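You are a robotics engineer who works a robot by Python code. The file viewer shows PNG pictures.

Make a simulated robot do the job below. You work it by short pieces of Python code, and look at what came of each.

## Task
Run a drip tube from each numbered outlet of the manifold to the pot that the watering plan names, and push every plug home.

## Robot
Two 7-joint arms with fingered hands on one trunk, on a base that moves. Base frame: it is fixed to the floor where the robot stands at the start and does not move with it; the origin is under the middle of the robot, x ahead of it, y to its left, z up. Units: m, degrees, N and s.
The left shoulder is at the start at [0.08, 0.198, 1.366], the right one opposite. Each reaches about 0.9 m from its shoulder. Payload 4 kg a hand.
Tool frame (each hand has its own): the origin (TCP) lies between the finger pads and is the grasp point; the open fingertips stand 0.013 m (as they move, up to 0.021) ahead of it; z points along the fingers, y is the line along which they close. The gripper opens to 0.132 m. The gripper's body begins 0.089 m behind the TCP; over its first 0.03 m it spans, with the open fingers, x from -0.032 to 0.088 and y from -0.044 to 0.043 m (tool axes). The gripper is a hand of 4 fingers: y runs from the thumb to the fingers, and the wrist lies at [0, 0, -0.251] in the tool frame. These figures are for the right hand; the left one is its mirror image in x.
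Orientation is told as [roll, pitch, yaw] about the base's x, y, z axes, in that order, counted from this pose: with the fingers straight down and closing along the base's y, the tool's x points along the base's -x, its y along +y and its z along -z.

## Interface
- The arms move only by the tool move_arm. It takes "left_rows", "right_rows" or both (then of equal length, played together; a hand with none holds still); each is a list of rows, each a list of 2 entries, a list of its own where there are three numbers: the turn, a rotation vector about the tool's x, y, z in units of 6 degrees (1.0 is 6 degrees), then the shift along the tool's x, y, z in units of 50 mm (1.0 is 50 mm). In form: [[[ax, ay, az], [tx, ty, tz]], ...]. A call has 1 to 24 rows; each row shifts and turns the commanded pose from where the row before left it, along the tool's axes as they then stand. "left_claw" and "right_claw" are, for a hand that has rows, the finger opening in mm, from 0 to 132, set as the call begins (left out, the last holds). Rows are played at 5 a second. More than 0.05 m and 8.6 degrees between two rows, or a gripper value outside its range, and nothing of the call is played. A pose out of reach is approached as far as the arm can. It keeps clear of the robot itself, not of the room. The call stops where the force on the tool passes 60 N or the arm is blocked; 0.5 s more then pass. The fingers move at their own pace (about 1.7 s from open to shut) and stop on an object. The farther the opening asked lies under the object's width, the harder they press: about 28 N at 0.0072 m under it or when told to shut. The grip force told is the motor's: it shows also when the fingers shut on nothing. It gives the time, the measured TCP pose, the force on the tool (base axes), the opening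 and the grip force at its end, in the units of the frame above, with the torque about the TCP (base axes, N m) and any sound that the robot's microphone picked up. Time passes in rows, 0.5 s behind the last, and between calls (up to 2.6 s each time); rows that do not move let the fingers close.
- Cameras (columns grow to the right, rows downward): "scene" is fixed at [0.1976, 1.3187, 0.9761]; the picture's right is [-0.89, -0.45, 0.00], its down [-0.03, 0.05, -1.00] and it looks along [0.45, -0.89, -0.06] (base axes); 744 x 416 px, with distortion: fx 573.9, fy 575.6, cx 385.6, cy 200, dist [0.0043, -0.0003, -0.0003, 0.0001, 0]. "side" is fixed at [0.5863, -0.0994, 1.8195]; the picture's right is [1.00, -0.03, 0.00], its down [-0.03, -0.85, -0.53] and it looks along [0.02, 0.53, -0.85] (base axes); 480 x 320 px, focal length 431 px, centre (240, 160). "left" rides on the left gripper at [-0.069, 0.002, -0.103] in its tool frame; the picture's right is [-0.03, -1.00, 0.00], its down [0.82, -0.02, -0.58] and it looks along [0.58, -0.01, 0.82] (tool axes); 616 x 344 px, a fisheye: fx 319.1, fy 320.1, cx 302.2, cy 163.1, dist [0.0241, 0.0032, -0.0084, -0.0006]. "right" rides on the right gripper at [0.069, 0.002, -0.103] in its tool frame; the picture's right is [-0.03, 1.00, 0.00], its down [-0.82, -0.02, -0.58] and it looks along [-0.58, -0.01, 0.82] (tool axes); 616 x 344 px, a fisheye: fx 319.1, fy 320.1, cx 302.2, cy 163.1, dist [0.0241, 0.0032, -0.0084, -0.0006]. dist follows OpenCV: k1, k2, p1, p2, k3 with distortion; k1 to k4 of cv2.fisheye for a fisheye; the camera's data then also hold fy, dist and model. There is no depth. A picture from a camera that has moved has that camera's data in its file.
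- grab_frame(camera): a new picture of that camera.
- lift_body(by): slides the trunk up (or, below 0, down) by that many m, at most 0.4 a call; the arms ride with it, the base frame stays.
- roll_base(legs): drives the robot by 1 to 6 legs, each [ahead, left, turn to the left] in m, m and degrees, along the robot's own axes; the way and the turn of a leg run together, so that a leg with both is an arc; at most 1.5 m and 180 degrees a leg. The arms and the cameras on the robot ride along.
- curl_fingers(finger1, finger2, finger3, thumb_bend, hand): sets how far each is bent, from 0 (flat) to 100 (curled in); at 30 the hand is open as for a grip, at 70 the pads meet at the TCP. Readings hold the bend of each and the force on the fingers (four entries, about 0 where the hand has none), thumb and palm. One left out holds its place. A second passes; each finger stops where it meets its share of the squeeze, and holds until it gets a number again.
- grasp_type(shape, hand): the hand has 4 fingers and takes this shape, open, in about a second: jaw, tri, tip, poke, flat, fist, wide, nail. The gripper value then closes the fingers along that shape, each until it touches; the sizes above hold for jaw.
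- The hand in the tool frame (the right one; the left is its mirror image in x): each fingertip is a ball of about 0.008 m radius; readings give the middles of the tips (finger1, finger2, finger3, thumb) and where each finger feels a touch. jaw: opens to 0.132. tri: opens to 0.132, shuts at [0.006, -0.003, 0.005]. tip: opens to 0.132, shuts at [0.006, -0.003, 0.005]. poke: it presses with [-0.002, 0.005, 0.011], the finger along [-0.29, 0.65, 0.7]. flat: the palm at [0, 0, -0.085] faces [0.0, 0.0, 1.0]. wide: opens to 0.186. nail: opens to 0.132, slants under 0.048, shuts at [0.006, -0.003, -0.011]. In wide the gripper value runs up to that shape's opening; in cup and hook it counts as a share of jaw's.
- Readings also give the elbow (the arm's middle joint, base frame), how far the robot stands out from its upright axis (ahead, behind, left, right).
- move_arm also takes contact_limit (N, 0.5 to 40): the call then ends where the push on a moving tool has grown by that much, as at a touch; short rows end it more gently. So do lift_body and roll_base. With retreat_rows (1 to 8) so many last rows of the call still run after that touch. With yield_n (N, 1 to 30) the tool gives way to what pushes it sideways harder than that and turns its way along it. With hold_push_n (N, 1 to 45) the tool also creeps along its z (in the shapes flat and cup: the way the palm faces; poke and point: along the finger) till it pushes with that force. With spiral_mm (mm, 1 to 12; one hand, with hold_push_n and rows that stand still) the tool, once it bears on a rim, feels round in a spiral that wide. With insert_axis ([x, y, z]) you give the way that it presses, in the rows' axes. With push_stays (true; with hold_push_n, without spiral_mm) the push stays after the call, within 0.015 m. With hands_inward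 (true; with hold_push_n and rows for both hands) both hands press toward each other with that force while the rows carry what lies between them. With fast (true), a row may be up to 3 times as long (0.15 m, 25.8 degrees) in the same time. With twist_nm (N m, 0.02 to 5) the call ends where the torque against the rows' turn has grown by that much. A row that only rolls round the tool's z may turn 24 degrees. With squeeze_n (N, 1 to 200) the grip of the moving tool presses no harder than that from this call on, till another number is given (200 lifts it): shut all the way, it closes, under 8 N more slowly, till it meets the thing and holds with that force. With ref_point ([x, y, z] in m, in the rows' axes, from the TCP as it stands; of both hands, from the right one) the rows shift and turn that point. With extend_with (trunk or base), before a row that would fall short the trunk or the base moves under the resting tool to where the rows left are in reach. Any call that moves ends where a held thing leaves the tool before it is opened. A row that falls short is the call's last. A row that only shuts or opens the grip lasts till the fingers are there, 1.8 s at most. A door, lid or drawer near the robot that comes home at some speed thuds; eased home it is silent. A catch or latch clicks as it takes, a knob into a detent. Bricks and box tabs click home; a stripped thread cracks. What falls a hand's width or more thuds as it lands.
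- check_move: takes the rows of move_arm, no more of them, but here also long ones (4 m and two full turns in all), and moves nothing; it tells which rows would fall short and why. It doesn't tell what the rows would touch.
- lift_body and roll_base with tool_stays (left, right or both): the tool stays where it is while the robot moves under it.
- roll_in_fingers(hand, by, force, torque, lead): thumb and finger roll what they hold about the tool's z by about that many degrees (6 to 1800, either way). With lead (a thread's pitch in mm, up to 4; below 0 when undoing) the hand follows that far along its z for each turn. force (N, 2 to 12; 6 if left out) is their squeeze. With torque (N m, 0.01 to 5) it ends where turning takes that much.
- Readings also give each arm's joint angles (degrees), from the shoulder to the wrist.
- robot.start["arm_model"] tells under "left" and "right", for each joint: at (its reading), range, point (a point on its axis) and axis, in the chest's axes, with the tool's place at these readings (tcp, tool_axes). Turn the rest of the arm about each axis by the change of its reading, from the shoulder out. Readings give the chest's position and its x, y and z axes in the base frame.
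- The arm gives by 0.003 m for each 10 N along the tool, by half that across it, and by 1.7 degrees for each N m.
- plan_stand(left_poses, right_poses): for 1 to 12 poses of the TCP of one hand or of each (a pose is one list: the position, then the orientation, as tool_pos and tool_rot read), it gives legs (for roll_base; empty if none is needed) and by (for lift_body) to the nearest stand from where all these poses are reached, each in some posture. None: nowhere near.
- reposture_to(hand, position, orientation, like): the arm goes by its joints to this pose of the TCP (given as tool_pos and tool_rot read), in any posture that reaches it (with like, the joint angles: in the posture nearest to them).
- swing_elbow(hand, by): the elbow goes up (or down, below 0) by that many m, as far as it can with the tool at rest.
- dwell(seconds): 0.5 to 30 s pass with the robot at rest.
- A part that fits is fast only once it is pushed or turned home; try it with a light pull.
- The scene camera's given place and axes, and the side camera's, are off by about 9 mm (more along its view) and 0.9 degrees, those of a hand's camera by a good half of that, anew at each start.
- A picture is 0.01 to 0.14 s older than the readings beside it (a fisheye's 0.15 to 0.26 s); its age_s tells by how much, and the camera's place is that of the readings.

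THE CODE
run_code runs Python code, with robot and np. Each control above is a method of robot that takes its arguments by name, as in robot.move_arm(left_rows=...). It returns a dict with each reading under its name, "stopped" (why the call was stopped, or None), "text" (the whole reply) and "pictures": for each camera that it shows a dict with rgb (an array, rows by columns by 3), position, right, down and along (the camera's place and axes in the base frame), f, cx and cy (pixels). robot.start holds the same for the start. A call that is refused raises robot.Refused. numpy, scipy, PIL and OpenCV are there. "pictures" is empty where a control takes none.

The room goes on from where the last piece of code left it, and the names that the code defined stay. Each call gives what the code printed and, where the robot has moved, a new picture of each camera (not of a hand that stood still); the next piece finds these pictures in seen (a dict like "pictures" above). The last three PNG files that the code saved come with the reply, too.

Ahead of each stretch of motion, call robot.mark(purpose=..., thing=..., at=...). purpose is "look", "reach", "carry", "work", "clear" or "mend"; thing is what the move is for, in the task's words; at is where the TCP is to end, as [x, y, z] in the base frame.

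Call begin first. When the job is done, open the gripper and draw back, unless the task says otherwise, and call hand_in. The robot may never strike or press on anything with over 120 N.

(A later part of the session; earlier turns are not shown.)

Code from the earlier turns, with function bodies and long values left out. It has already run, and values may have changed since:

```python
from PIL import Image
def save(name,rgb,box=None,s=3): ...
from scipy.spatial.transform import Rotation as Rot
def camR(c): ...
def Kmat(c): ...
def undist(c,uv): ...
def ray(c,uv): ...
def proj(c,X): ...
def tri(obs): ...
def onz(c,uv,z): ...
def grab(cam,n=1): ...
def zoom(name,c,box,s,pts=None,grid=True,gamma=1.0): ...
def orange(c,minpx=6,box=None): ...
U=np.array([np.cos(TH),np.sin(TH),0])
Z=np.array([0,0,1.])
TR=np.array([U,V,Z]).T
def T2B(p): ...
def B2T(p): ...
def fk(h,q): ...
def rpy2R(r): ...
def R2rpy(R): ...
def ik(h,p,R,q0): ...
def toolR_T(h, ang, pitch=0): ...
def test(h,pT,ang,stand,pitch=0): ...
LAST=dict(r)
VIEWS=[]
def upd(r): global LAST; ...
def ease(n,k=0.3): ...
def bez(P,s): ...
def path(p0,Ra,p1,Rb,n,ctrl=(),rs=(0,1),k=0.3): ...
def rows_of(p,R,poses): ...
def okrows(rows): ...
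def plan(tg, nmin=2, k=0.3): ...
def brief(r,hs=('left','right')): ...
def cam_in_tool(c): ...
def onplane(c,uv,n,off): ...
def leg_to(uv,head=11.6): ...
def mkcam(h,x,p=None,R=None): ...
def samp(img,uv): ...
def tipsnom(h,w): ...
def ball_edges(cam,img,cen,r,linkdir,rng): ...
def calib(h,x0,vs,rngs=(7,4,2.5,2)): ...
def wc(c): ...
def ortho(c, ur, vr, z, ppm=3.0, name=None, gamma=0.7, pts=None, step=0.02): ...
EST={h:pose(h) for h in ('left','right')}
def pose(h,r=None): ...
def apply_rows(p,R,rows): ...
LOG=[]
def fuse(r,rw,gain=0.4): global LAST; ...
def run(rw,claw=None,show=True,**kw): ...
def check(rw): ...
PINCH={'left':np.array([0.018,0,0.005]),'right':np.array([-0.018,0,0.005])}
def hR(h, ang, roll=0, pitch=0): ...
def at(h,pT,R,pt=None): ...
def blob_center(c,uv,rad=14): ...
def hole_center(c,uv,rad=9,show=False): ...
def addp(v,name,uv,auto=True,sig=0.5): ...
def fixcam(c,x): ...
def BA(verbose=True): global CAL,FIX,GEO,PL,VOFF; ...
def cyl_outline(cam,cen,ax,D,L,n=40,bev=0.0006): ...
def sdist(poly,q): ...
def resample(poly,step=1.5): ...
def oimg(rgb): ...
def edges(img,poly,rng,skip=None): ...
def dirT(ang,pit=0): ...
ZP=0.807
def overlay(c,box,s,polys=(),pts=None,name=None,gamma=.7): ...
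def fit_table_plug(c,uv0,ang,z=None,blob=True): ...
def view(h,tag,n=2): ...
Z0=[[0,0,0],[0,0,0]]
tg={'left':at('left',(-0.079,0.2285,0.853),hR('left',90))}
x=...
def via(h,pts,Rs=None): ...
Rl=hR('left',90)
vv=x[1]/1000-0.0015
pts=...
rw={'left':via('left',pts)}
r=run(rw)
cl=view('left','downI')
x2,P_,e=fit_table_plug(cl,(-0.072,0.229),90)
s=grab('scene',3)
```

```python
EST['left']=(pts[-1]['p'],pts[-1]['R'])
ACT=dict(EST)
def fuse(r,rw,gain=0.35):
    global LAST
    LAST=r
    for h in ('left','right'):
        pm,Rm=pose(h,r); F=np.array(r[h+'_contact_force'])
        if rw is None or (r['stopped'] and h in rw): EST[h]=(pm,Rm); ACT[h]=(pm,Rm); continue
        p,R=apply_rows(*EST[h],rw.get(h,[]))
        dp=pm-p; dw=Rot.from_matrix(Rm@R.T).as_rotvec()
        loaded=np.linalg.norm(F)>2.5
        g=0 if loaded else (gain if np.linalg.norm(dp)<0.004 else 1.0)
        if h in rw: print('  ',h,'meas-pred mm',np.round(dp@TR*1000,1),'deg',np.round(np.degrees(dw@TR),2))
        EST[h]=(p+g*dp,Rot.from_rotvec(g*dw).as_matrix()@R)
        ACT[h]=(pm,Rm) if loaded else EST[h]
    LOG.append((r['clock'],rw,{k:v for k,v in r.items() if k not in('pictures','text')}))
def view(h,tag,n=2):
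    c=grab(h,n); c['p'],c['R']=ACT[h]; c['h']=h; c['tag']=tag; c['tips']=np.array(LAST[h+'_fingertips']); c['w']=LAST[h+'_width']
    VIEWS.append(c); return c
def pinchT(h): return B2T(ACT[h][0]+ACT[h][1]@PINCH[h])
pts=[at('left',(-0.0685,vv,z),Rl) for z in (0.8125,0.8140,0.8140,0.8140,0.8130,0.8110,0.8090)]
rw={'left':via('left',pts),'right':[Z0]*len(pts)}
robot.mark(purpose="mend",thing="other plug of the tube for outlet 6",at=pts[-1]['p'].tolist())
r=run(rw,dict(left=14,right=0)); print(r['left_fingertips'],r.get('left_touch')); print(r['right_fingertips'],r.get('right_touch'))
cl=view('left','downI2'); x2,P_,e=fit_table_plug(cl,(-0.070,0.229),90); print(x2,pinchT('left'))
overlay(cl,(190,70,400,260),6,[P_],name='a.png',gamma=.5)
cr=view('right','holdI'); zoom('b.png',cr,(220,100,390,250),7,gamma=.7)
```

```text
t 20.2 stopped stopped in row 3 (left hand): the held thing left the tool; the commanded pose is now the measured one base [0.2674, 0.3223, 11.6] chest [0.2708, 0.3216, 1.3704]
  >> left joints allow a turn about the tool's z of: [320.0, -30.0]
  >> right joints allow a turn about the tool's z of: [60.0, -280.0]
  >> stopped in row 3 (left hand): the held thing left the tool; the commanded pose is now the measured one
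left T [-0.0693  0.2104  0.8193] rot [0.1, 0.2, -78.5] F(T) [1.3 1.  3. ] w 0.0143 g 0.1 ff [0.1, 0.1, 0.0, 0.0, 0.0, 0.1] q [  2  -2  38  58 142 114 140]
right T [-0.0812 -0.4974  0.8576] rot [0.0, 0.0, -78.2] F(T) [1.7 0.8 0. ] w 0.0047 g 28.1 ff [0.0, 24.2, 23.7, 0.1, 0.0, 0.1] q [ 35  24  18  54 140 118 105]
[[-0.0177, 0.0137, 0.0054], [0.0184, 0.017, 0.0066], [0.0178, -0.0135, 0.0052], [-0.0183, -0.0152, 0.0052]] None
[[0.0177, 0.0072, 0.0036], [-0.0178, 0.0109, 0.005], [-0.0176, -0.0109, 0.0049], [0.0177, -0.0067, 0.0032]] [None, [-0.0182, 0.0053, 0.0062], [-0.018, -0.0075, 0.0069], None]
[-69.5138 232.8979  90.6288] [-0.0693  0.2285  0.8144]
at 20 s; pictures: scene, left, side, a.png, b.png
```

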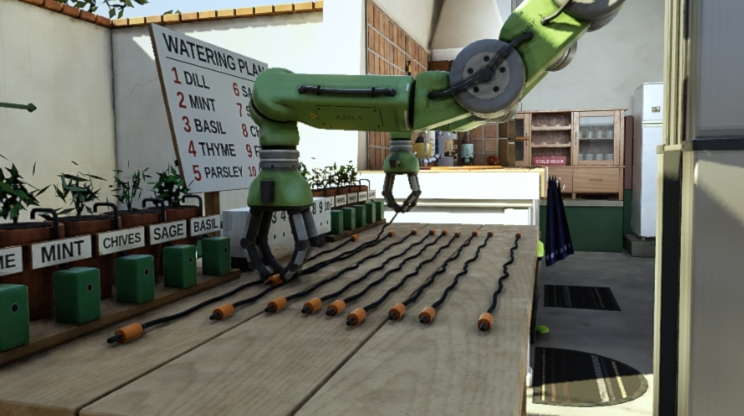

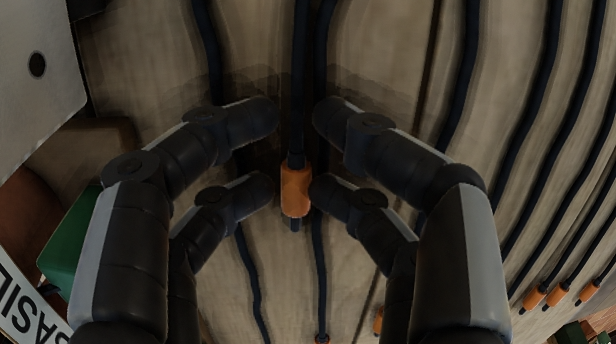

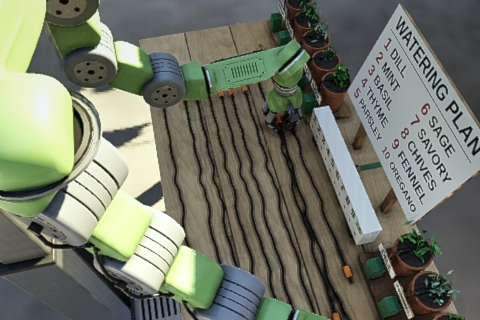

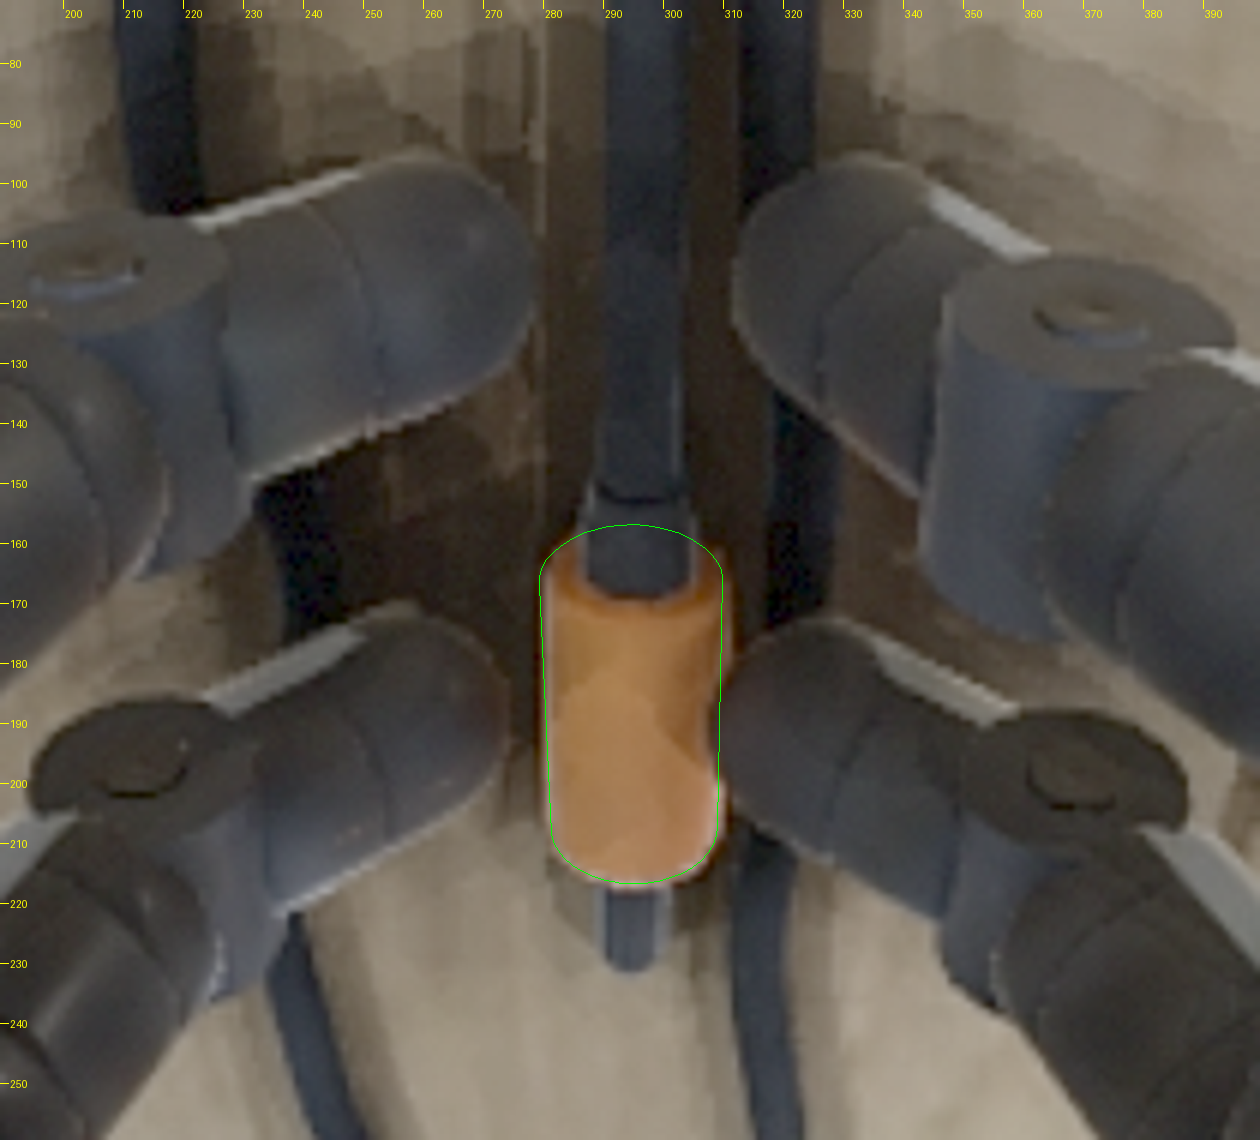

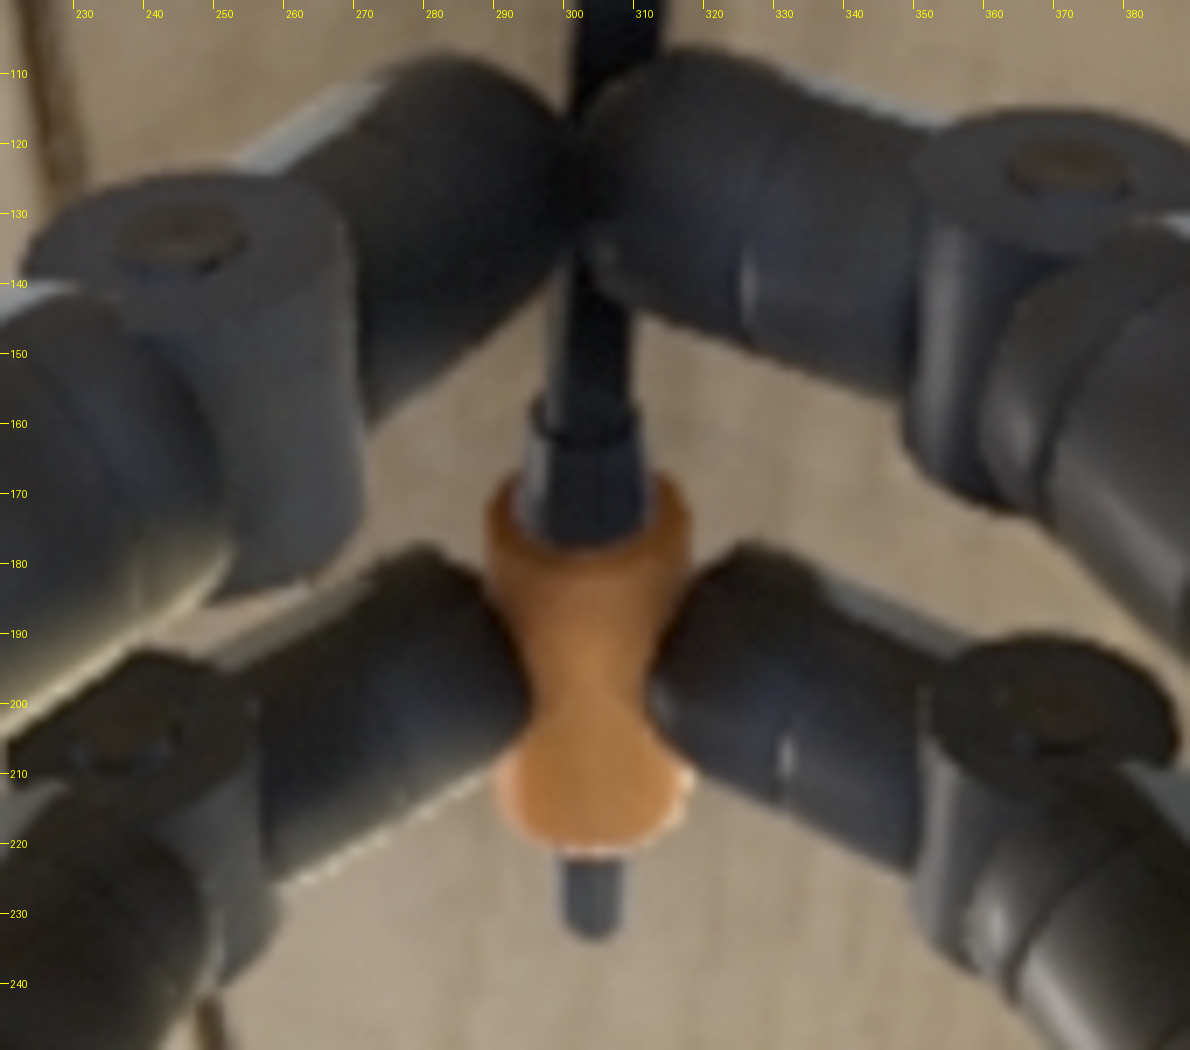

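```python
p,R=EST['left']
rw={'left':rows_of(p,R,[(p-U*d-Z*0.0008,Rl) for d in (0.0,0.002,0.004,0.006)])}
robot.mark(purpose="mend",thing="tube lying beside the plug",at=(p-U*0.006).tolist())
r=run(rw,dict(left=32)); print(r['left_fingertips'],r['right_finger forces'])
cl=view('left','dragH'); x2,P_,e=fit_table_plug(cl,(-0.070,0.232),90); print(x2,pinchT('left'))
ortho(wc(cl),(-0.12,-0.03),(0.16,0.28),0.8025,10,'a.png',step=0.005,gamma=.5)
```

```text
left meas-pred mm [2.3 0.2 1.2] deg [ 0.2 -0.  -0.1]
t 21.6 stopped None base [0.2673, 0.3223, 11.6] chest [0.2708, 0.3214, 1.3704]
  >> left joints allow a turn about the tool's z of: [320.0, -30.0]
left T [-0.073   0.2106  0.8197] rot [0.0, 0.2, -78.5] F(T) [ 0.9 -0.7  4.4] w 0.0333 g 0.1 ff [0.0, 0.0, 0.0, 0.1, 0.0, 0.1] q [  2  -3  38  58 142 115 140]
[[-0.0181, 0.0241, 0.0058], [0.0181, 0.0241, 0.0054], [0.0179, -0.027, 0.0047], [-0.0183, -0.0238, 0.0056]] [0.0, 24.2, 23.7, 0.1, 0.0, 0.1]
[-69.8674 233.4471  88.7051] [-0.073   0.2286  0.8148]
at 22 s; pictures: scene, left, side, a.png
```

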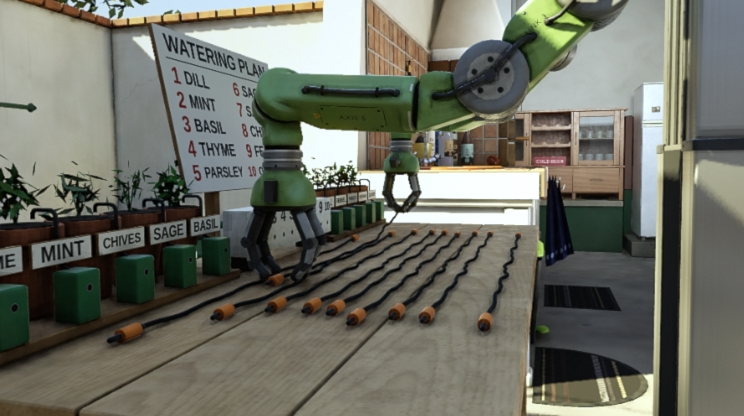

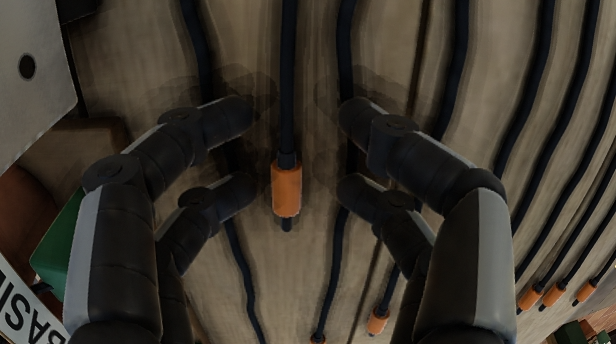

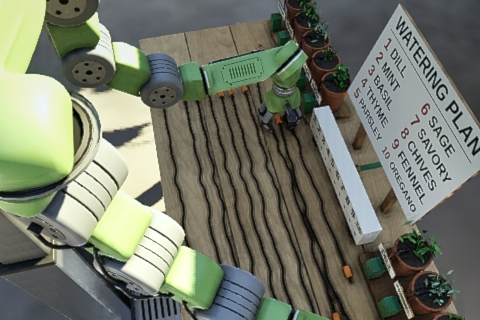

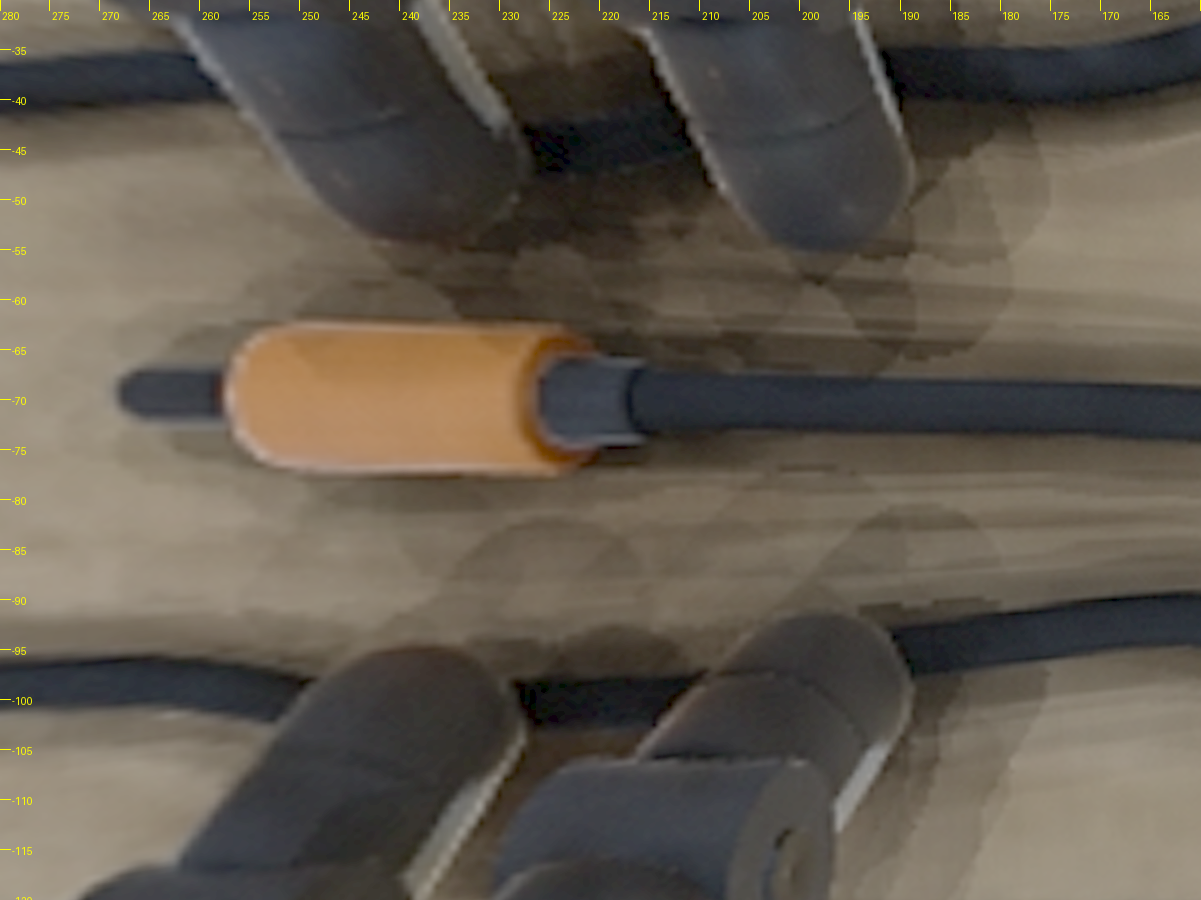

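```python
robot.mark(purpose="reach",thing="other plug of the tube for outlet 6",at=at('left',(-0.070,0.2305,0.809),Rl)['p'].tolist())
rw={'left':via('left',[at('left',(-0.075,0.229,0.818),Rl),at('left',(-0.0735,0.230,0.821),Rl)])}
r=run(rw,show=False)
rw={'left':via('left',[at('left',(u_,0.2305,z),Rl) for u_,z in ((-0.071,0.821),(-0.0703,0.818),(-0.0703,0.813),(-0.0703,0.8095))])}
r=run(rw,dict(left=17)); print(r['left_fingertips'],r['right_finger forces'])
cl=view('left','downI3'); x2,P_,e=fit_table_plug(cl,(-0.070,0.232),90); print(x2,pinchT('left'))
overlay(cl,(190,70,400,260),6,[P_],name='a.png',gamma=.5)
```

```text
left meas-pred mm [-0.1  1.2 -0.4] deg [ 0.1 -0.  -0.1]
   left meas-pred mm [ 1.  -1.4 -0.7] deg [ 0.2 -0.  -0.1]
t 24.1 stopped None base [0.2673, 0.3223, 11.6] chest [0.2706, 0.3215, 1.3703]
  >> left joints allow a turn about the tool's z of: [320.0, -30.0]
left T [-0.0693  0.2111  0.8138] rot [0.0, 0.2, -78.5] F(T) [ 0.  -0.8  4. ] w 0.0169 g 0.1 ff [0.1, 0.8, 0.7, 0.1, 1.0, 0.0] q [  3  -1  37  58 142 114 140]
[[-0.0175, 0.0133, 0.0042], [0.0181, 0.0157, 0.0052], [0.0187, -0.0151, 0.0051], [-0.0177, -0.0143, 0.0052]] [0.0, 24.1, 23.7, 0.1, 0.0, 0.0]
[-69.1229 230.4269  88.4694] [-0.0692  0.2292  0.8089]
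at 24 s; pictures: scene, left, side, a.png
```

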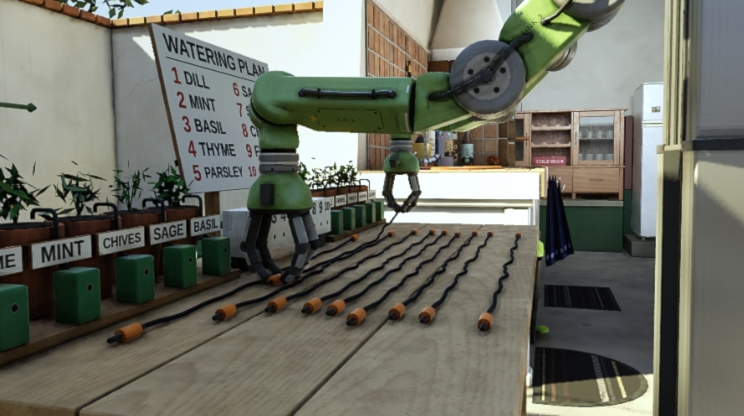

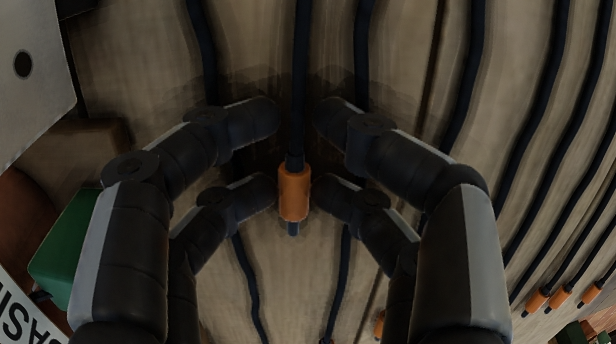

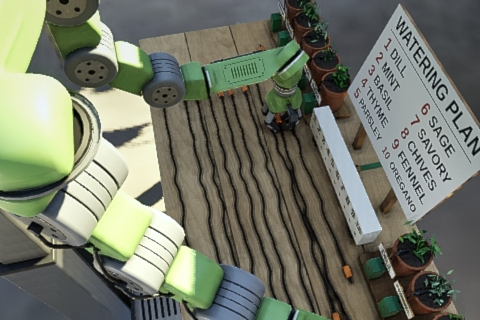

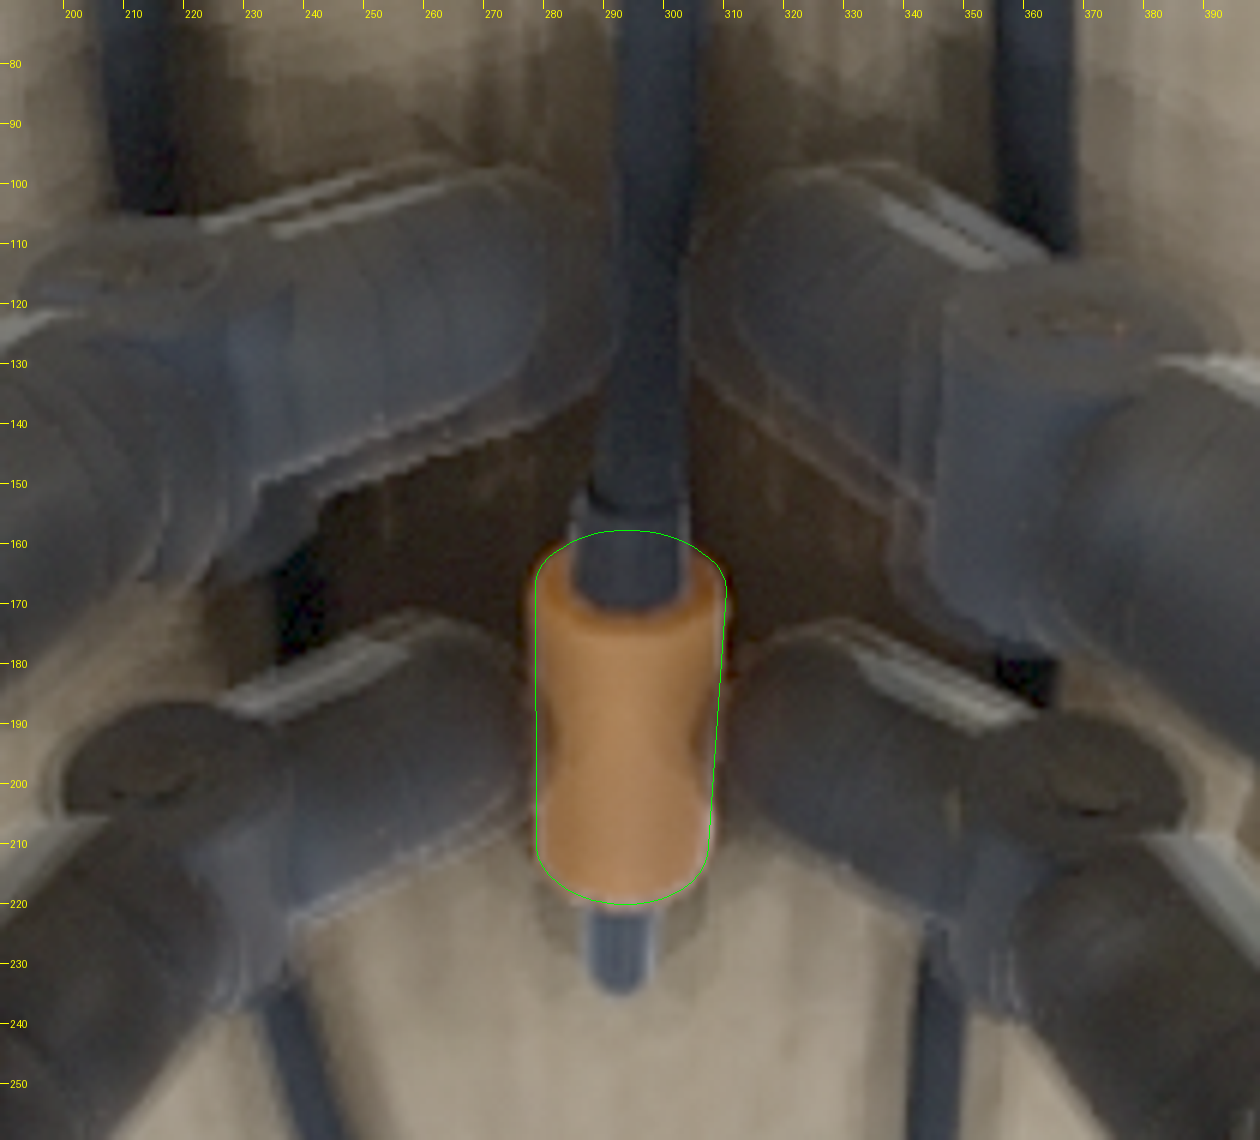

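```python
cl=view('left','gripI0',1); x2,P0,e=fit_table_plug(cl,(-0.070,0.231),90); print(x2)
p,R=EST['left']
rw=plan({'left':dict(p=p+Z*0.048-U*0.012,R=R,ctrl=[p+Z*0.03])},4,k=0.45); rw['left']=[Z0]*4+rw['left']
robot.mark(purpose="carry",thing="tube for outlet 6",at=(p+Z*0.048-U*0.012).tolist())
r=run(rw,dict(left=0)); print(r['left_fingertips'],r.get('left_touch'),r['right_finger forces'],r['right_fingertips'],r.get('right_touch'))
cl2=view('left','liftI',1); cr=view('right','holdI2',1)
a=overlay(cl,(240,130,350,260),7,[P0],gamma=.6); b=overlay(cl2,(240,130,350,260),7,[P0],gamma=.6)
def hcat(ims,name):
    im=Image.new('RGB',(sum(i.width for i in ims),max(i.height for i in ims))); x=0
    for i in ims: im.paste(i,(x,0)); x+=i.width
    im.save(name)
hcat([a,b],'a.png')
_,PR,_=fit_table_plug([c for c in VIEWS if c['tag']=='gripI'][0],(-0.080,-0.525),-90)
hcat([overlay(c,(250,130,360,260),7,[PR],gamma=.6) for c in ([c for c in VIEWS if c['tag']=='gripI'][0],cr)],'b.png')
```

```text
[-69.1403 230.8966  88.1262]
   left meas-pred mm [ 0.6  0.4 -1.1] deg [ 0.   0.1 -0.1]
t 26.9 stopped None base [0.2673, 0.3223, 11.6] chest [0.271, 0.3218, 1.3703]
  >> left joints allow a turn about the tool's z of: [320.0, -40.0]
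left T [-0.0817  0.2129  0.8614] rot [-0.1, 0.0, -78.5] F(T) [-0.9 -1.1  0.7] w 0.0001 g 28.3 ff [0.0, 24.2, 24.9, 0.1, 0.0, 0.0] q [  3  -7  45  62 136 125 133]
[[-0.0181, 0.0071, 0.0057], [0.0175, 0.0115, 0.0044], [0.018, -0.011, 0.005], [-0.018, -0.0069, 0.0061]] [None, [0.0178, 0.006, 0.0058], [0.0185, -0.0067, 0.0057], None] [0.0, 24.2, 23.7, 0.0, 0.1, 0.0] [[0.0177, 0.0072, 0.0036], [-0.0178, 0.0109, 0.005], [-0.0176, -0.0109, 0.0049], [0.0177, -0.0067, 0.0032]] [None, [-0.0175, 0.0063, 0.0059], [-0.0186, -0.007, 0.0072], None]
at 27 s; pictures: scene, left, side, a.png, b.png
```

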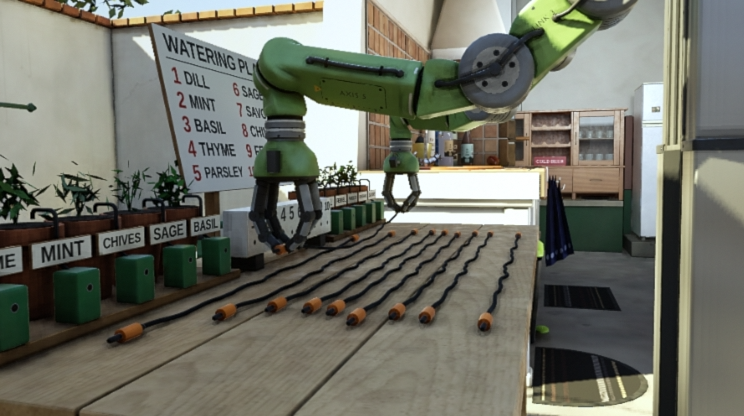

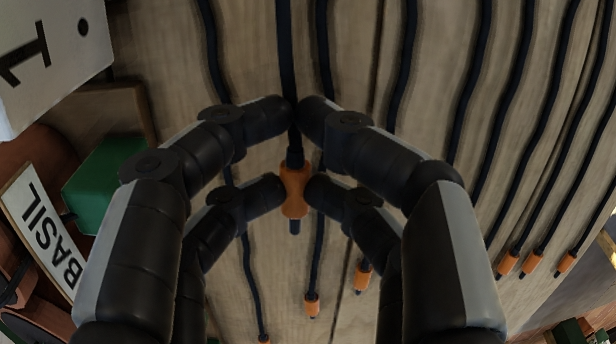

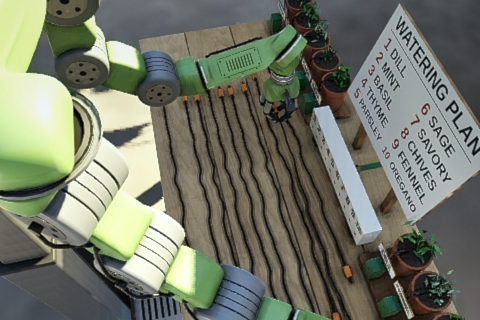

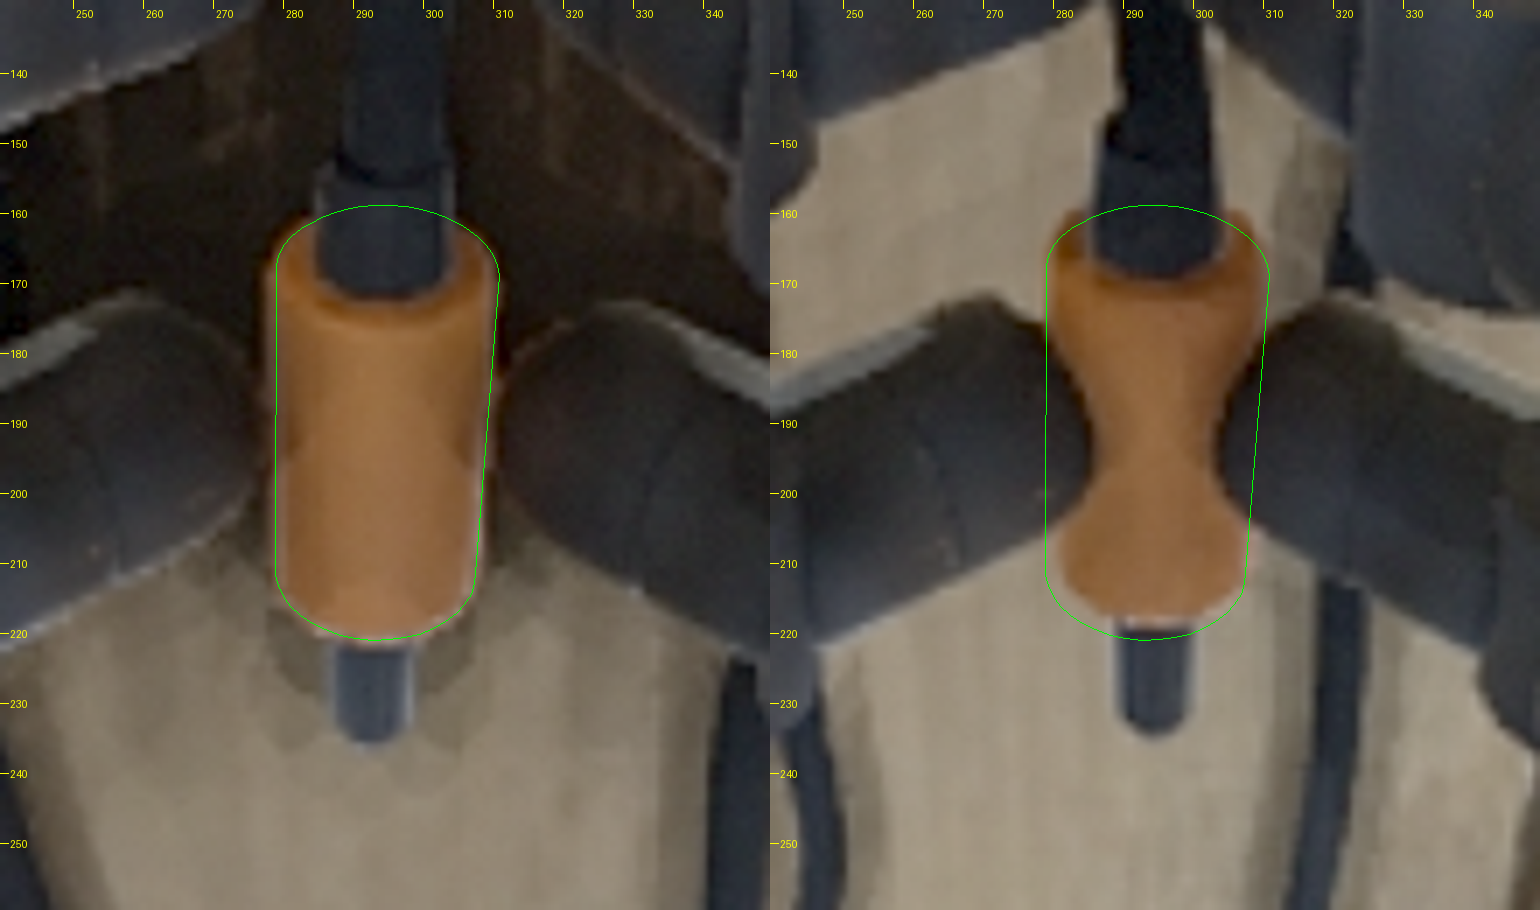

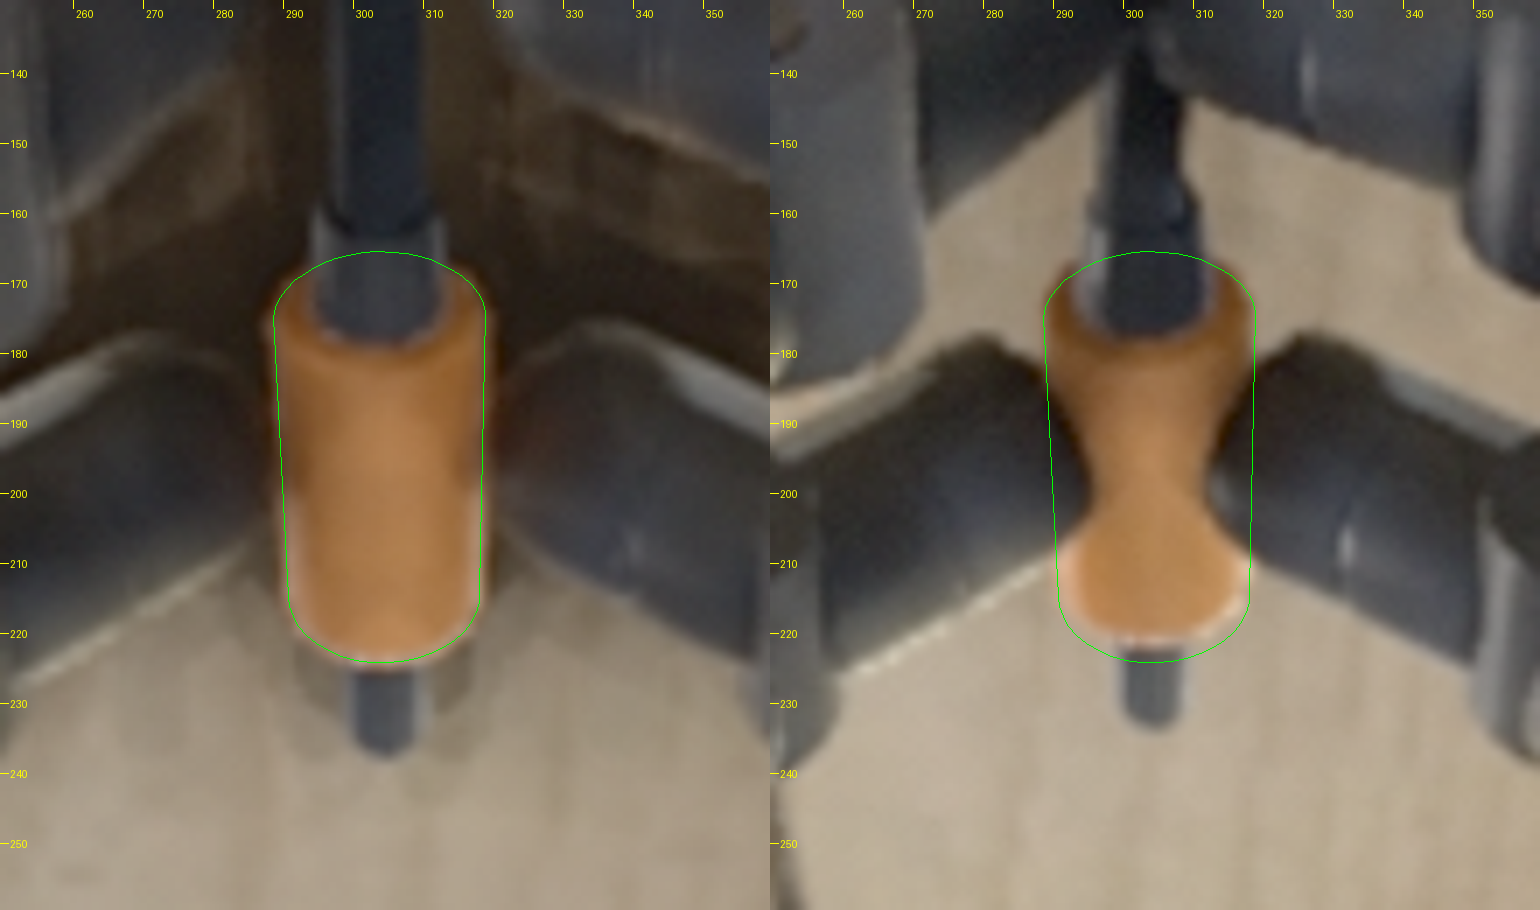

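```python
def spline(h,keys,ns):
    # keys: list of (pinchT, ang, roll[, pitch]); the present pose is put in front; ns: rows per stretch
    from scipy.interpolate import CubicSpline
    from scipy.spatial.transform import RotationSpline
    p,R=EST[h]; P=[p+R@PINCH[h]]+[T2B(k[0]) for k in keys]; Rs=[R]+[hR(h,*k[1:]) for k in keys]
    t=np.r_[0,np.cumsum(ns)].astype(float)
    from scipy.interpolate import PchipInterpolator, CubicHermiteSpline
    P=np.array([B2T(q) for q in P]); d=PchipInterpolator(t,P).derivative()(t); d[0]*=0.25; d[-1]*=0.1
    cs=CubicHermiteSpline(t,P,d)
    W=np.array([Rot.from_matrix(r_@Rs[0].T).as_rotvec() for r_ in Rs]); dw=PchipInterpolator(t,W).derivative()(t); dw[0]*=0.4; dw[-1]*=0.3
    ws=CubicHermiteSpline(t,W,dw)
    out=[]
    for k in range(1,int(t[-1])+1):
        Rk=Rot.from_rotvec(ws(k)).as_matrix()@Rs[0]; out.append((T2B(cs(k))-Rk@PINCH[h],Rk))
    return rows_of(p,R,out)
def mx(rw): return {h:(round(max(np.linalg.norm(a)*6 for a,b in v),1),round(max(np.linalg.norm(b)*50 for a,b in v)),len(v)) for h,v in rw.items()}
for uu,zz in ((-0.26,0.92),(-0.22,0.92),(-0.2,0.94)):
    rw={'left':spline('left',[((uu,0.46,zz),65,0),((-0.045,0.331,0.85),0,0)],[11,13]),
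        'right':spline('right',[((uu,-0.28,zz),-65,0),((-0.045,-0.025,0.85),0,0)],[11,13])}
    print(uu,zz,mx(rw)); check(rw)
```

```text
-0.26 0.92 {'left': (np.float64(6.2), 38, 24), 'right': (np.float64(6.2), 35, 24)}
every row is in reach
-0.22 0.92 {'left': (np.float64(6.2), 35, 24), 'right': (np.float64(6.2), 32, 24)}
every row is in reach
-0.2 0.94 {'left': (np.float64(6.2), 35, 24), 'right': (np.float64(6.2), 32, 24)}
every row is in reach
at 27 s; pictures: scene, side
```

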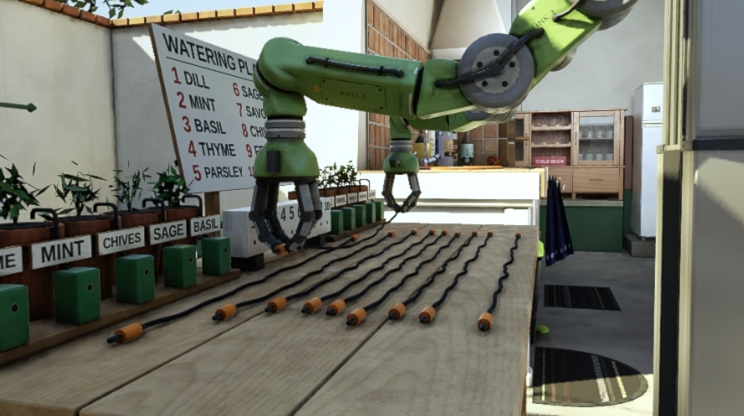

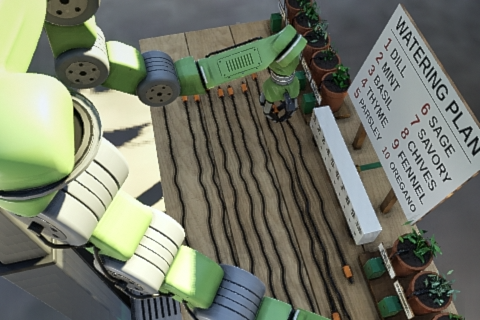

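```python
rw={'left':spline('left',[((-0.11,0.275,0.905),88,0),((-0.25,0.485,0.925),70,0)],[4,8]),
    'right':spline('right',[((-0.11,-0.467,0.905),-88,0),((-0.25,-0.245,0.925),-70,0)],[4,8])}
print(mx(rw))
if check(rw):
    robot.mark(purpose="carry",thing="tube for outlet 6 and SAGE",at=T2B([-0.25,-0.23,0.93]).tolist())
    r=run(rw)
```

```text
{'left': (np.float64(2.9), 43, 12), 'right': (np.float64(2.9), 44, 12)}
every row is in reach
   left meas-pred mm [ 0.2 -1.5 -2.3] deg [-0.03  0.22  0.4 ]
   right meas-pred mm [-0.1 -0.3  0.1] deg [0.02 0.22 0.3 ]
t 31.0 stopped None base [0.2673, 0.3223, 11.6] chest [0.2678, 0.3225, 1.3822]
  >> left joints allow a turn about the tool's z of: [240.0, -130.0]
  >> right joints allow a turn about the tool's z of: [90.0, -70.0]
  >> heard: thud
left T [-0.256   0.4666  0.9277] rot [-0.2, -0.1, -98.0] F(T) [-0.1 -0.3 -0.7] w 0.0001 g 27.8 ff [0.0, 0.1, 0.0, 0.0, 0.1, 0.0] q [ 48 -26  66  66 129 136  61]
right T [-0.2562 -0.2283  0.9301] rot [-0.2, 0.1, -58.1] F(T) [-0.2 -0.3  0. ] w 0.0032 g 4.8 ff [0.0, 5.5, 5.6, 0.0, 0.0, 0.0] q [  6 -35  42 109 113 156  86]
at 31 s; pictures: scene, right, left, side
```

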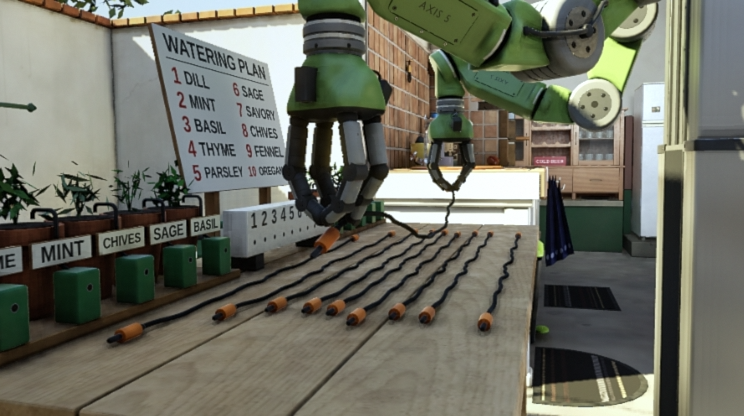

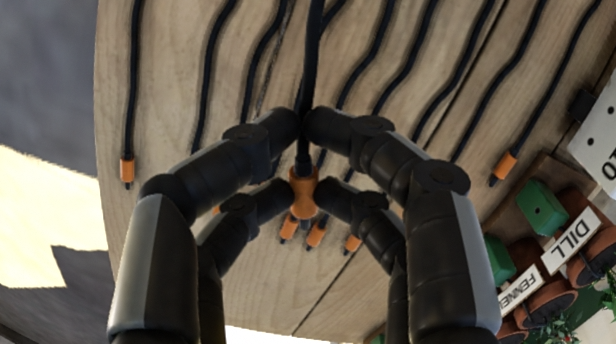

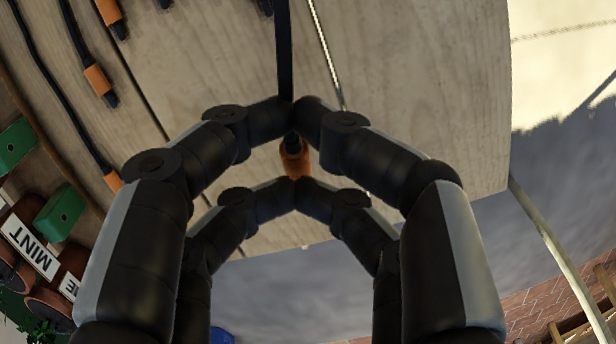

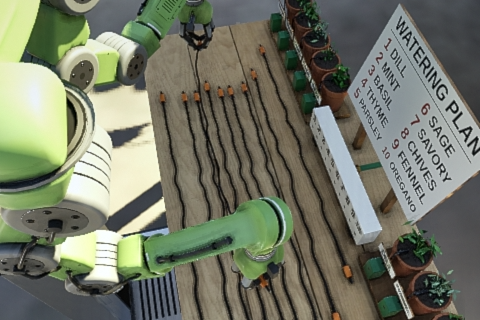

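```python
print(r['text'])
cl=view('left','slip',1); cr=view('right','slip',1); s=grab('scene',1); s2=grab('side',1)
hcat([overlay(cl,(240,70,350,240),6,[P0],gamma=.6),overlay(cr,(250,90,360,260),6,[PR],gamma=.6)],'a.png')
zoom('b.png',s,(260,140,540,330),5.5,gamma=.6)
zoom('c.png',s2,(130,0,370,320),3.5,gamma=.7)
```

```text
clock: 31.0
left_tool_pos: [0.4917, 0.8479, 0.9277]
left_tool_rot: [-0.2, -0.1, -98.0]
left_contact_force: [0.0, -0.3, -0.7]
left_wrist_torque: [0.0, -0.01, 0.04]
left_width: 0.0001
left_grasp_force: 27.8
left_shape: jaw
left_bend: [71.0, 72.0, 72.0, 70.0]
left_finger forces: [0.0, 0.1, 0.0, 0.0, 0.1, 0.0]
left_fingertips: [[-0.0181, 0.0051, 0.0053], [0.0176, 0.0041, 0.0022], [0.0181, -0.0057, 0.0036], [-0.0176, -0.0059, 0.0049]]
left_joint angles: [48.1, -25.6, 66.3, 66.0, 128.8, 136.0, 61.3]
left_elbow: [0.3396, 0.5867, 1.1275]
right_tool_pos: [0.6312, 0.1671, 0.9301]
right_tool_rot: [-0.2, 0.1, -58.1]
right_contact_force: [-0.1, -0.3, 0.0]
right_wrist_torque: [-0.01, -0.04, -0.02]
right_width: 0.0032
right_grasp_force: 4.8
right_shape: tip
right_bend: [70.0, 68.0, 68.0, 69.0]
right_finger forces: [0.0, 5.5, 5.6, 0.0, 0.0, 0.0]
right_fingertips: [[0.0178, 0.0084, 0.0037], [-0.0174, 0.0116, 0.0053], [-0.0179, -0.0118, 0.0053], [0.0178, -0.0079, 0.0054]]
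right_touch: [-, [-0.0178, 0.0065, 0.008], [-0.0177, -0.0072, 0.0079], -]
right_joint angles: [6.4, -35.3, 41.8, 109.1, 113.0, 156.1, 86.1]
right_elbow: [0.3443, 0.1376, 1.0824]
left joints allow a turn about the tool's z of: [240.0, -130.0]
right joints allow a turn about the tool's z of: [90.0, -70.0]
trunk travel left (down, up): [-0.779, 0.061]
robot x, y, heading: [0.2673, 0.3223, 11.6]
stands out: [0.386, 0.275, 0.523, 0.276]
chest position: [0.2678, 0.3225, 1.3822]
chest axes: [[0.9803, 0.1978, -0.0008], [-0.1978, 0.9803, -0.0006], [0.0007, 0.0008, 1.0]]
heard: thud
at 31 s; pictures: a.png, b.png, c.png
```

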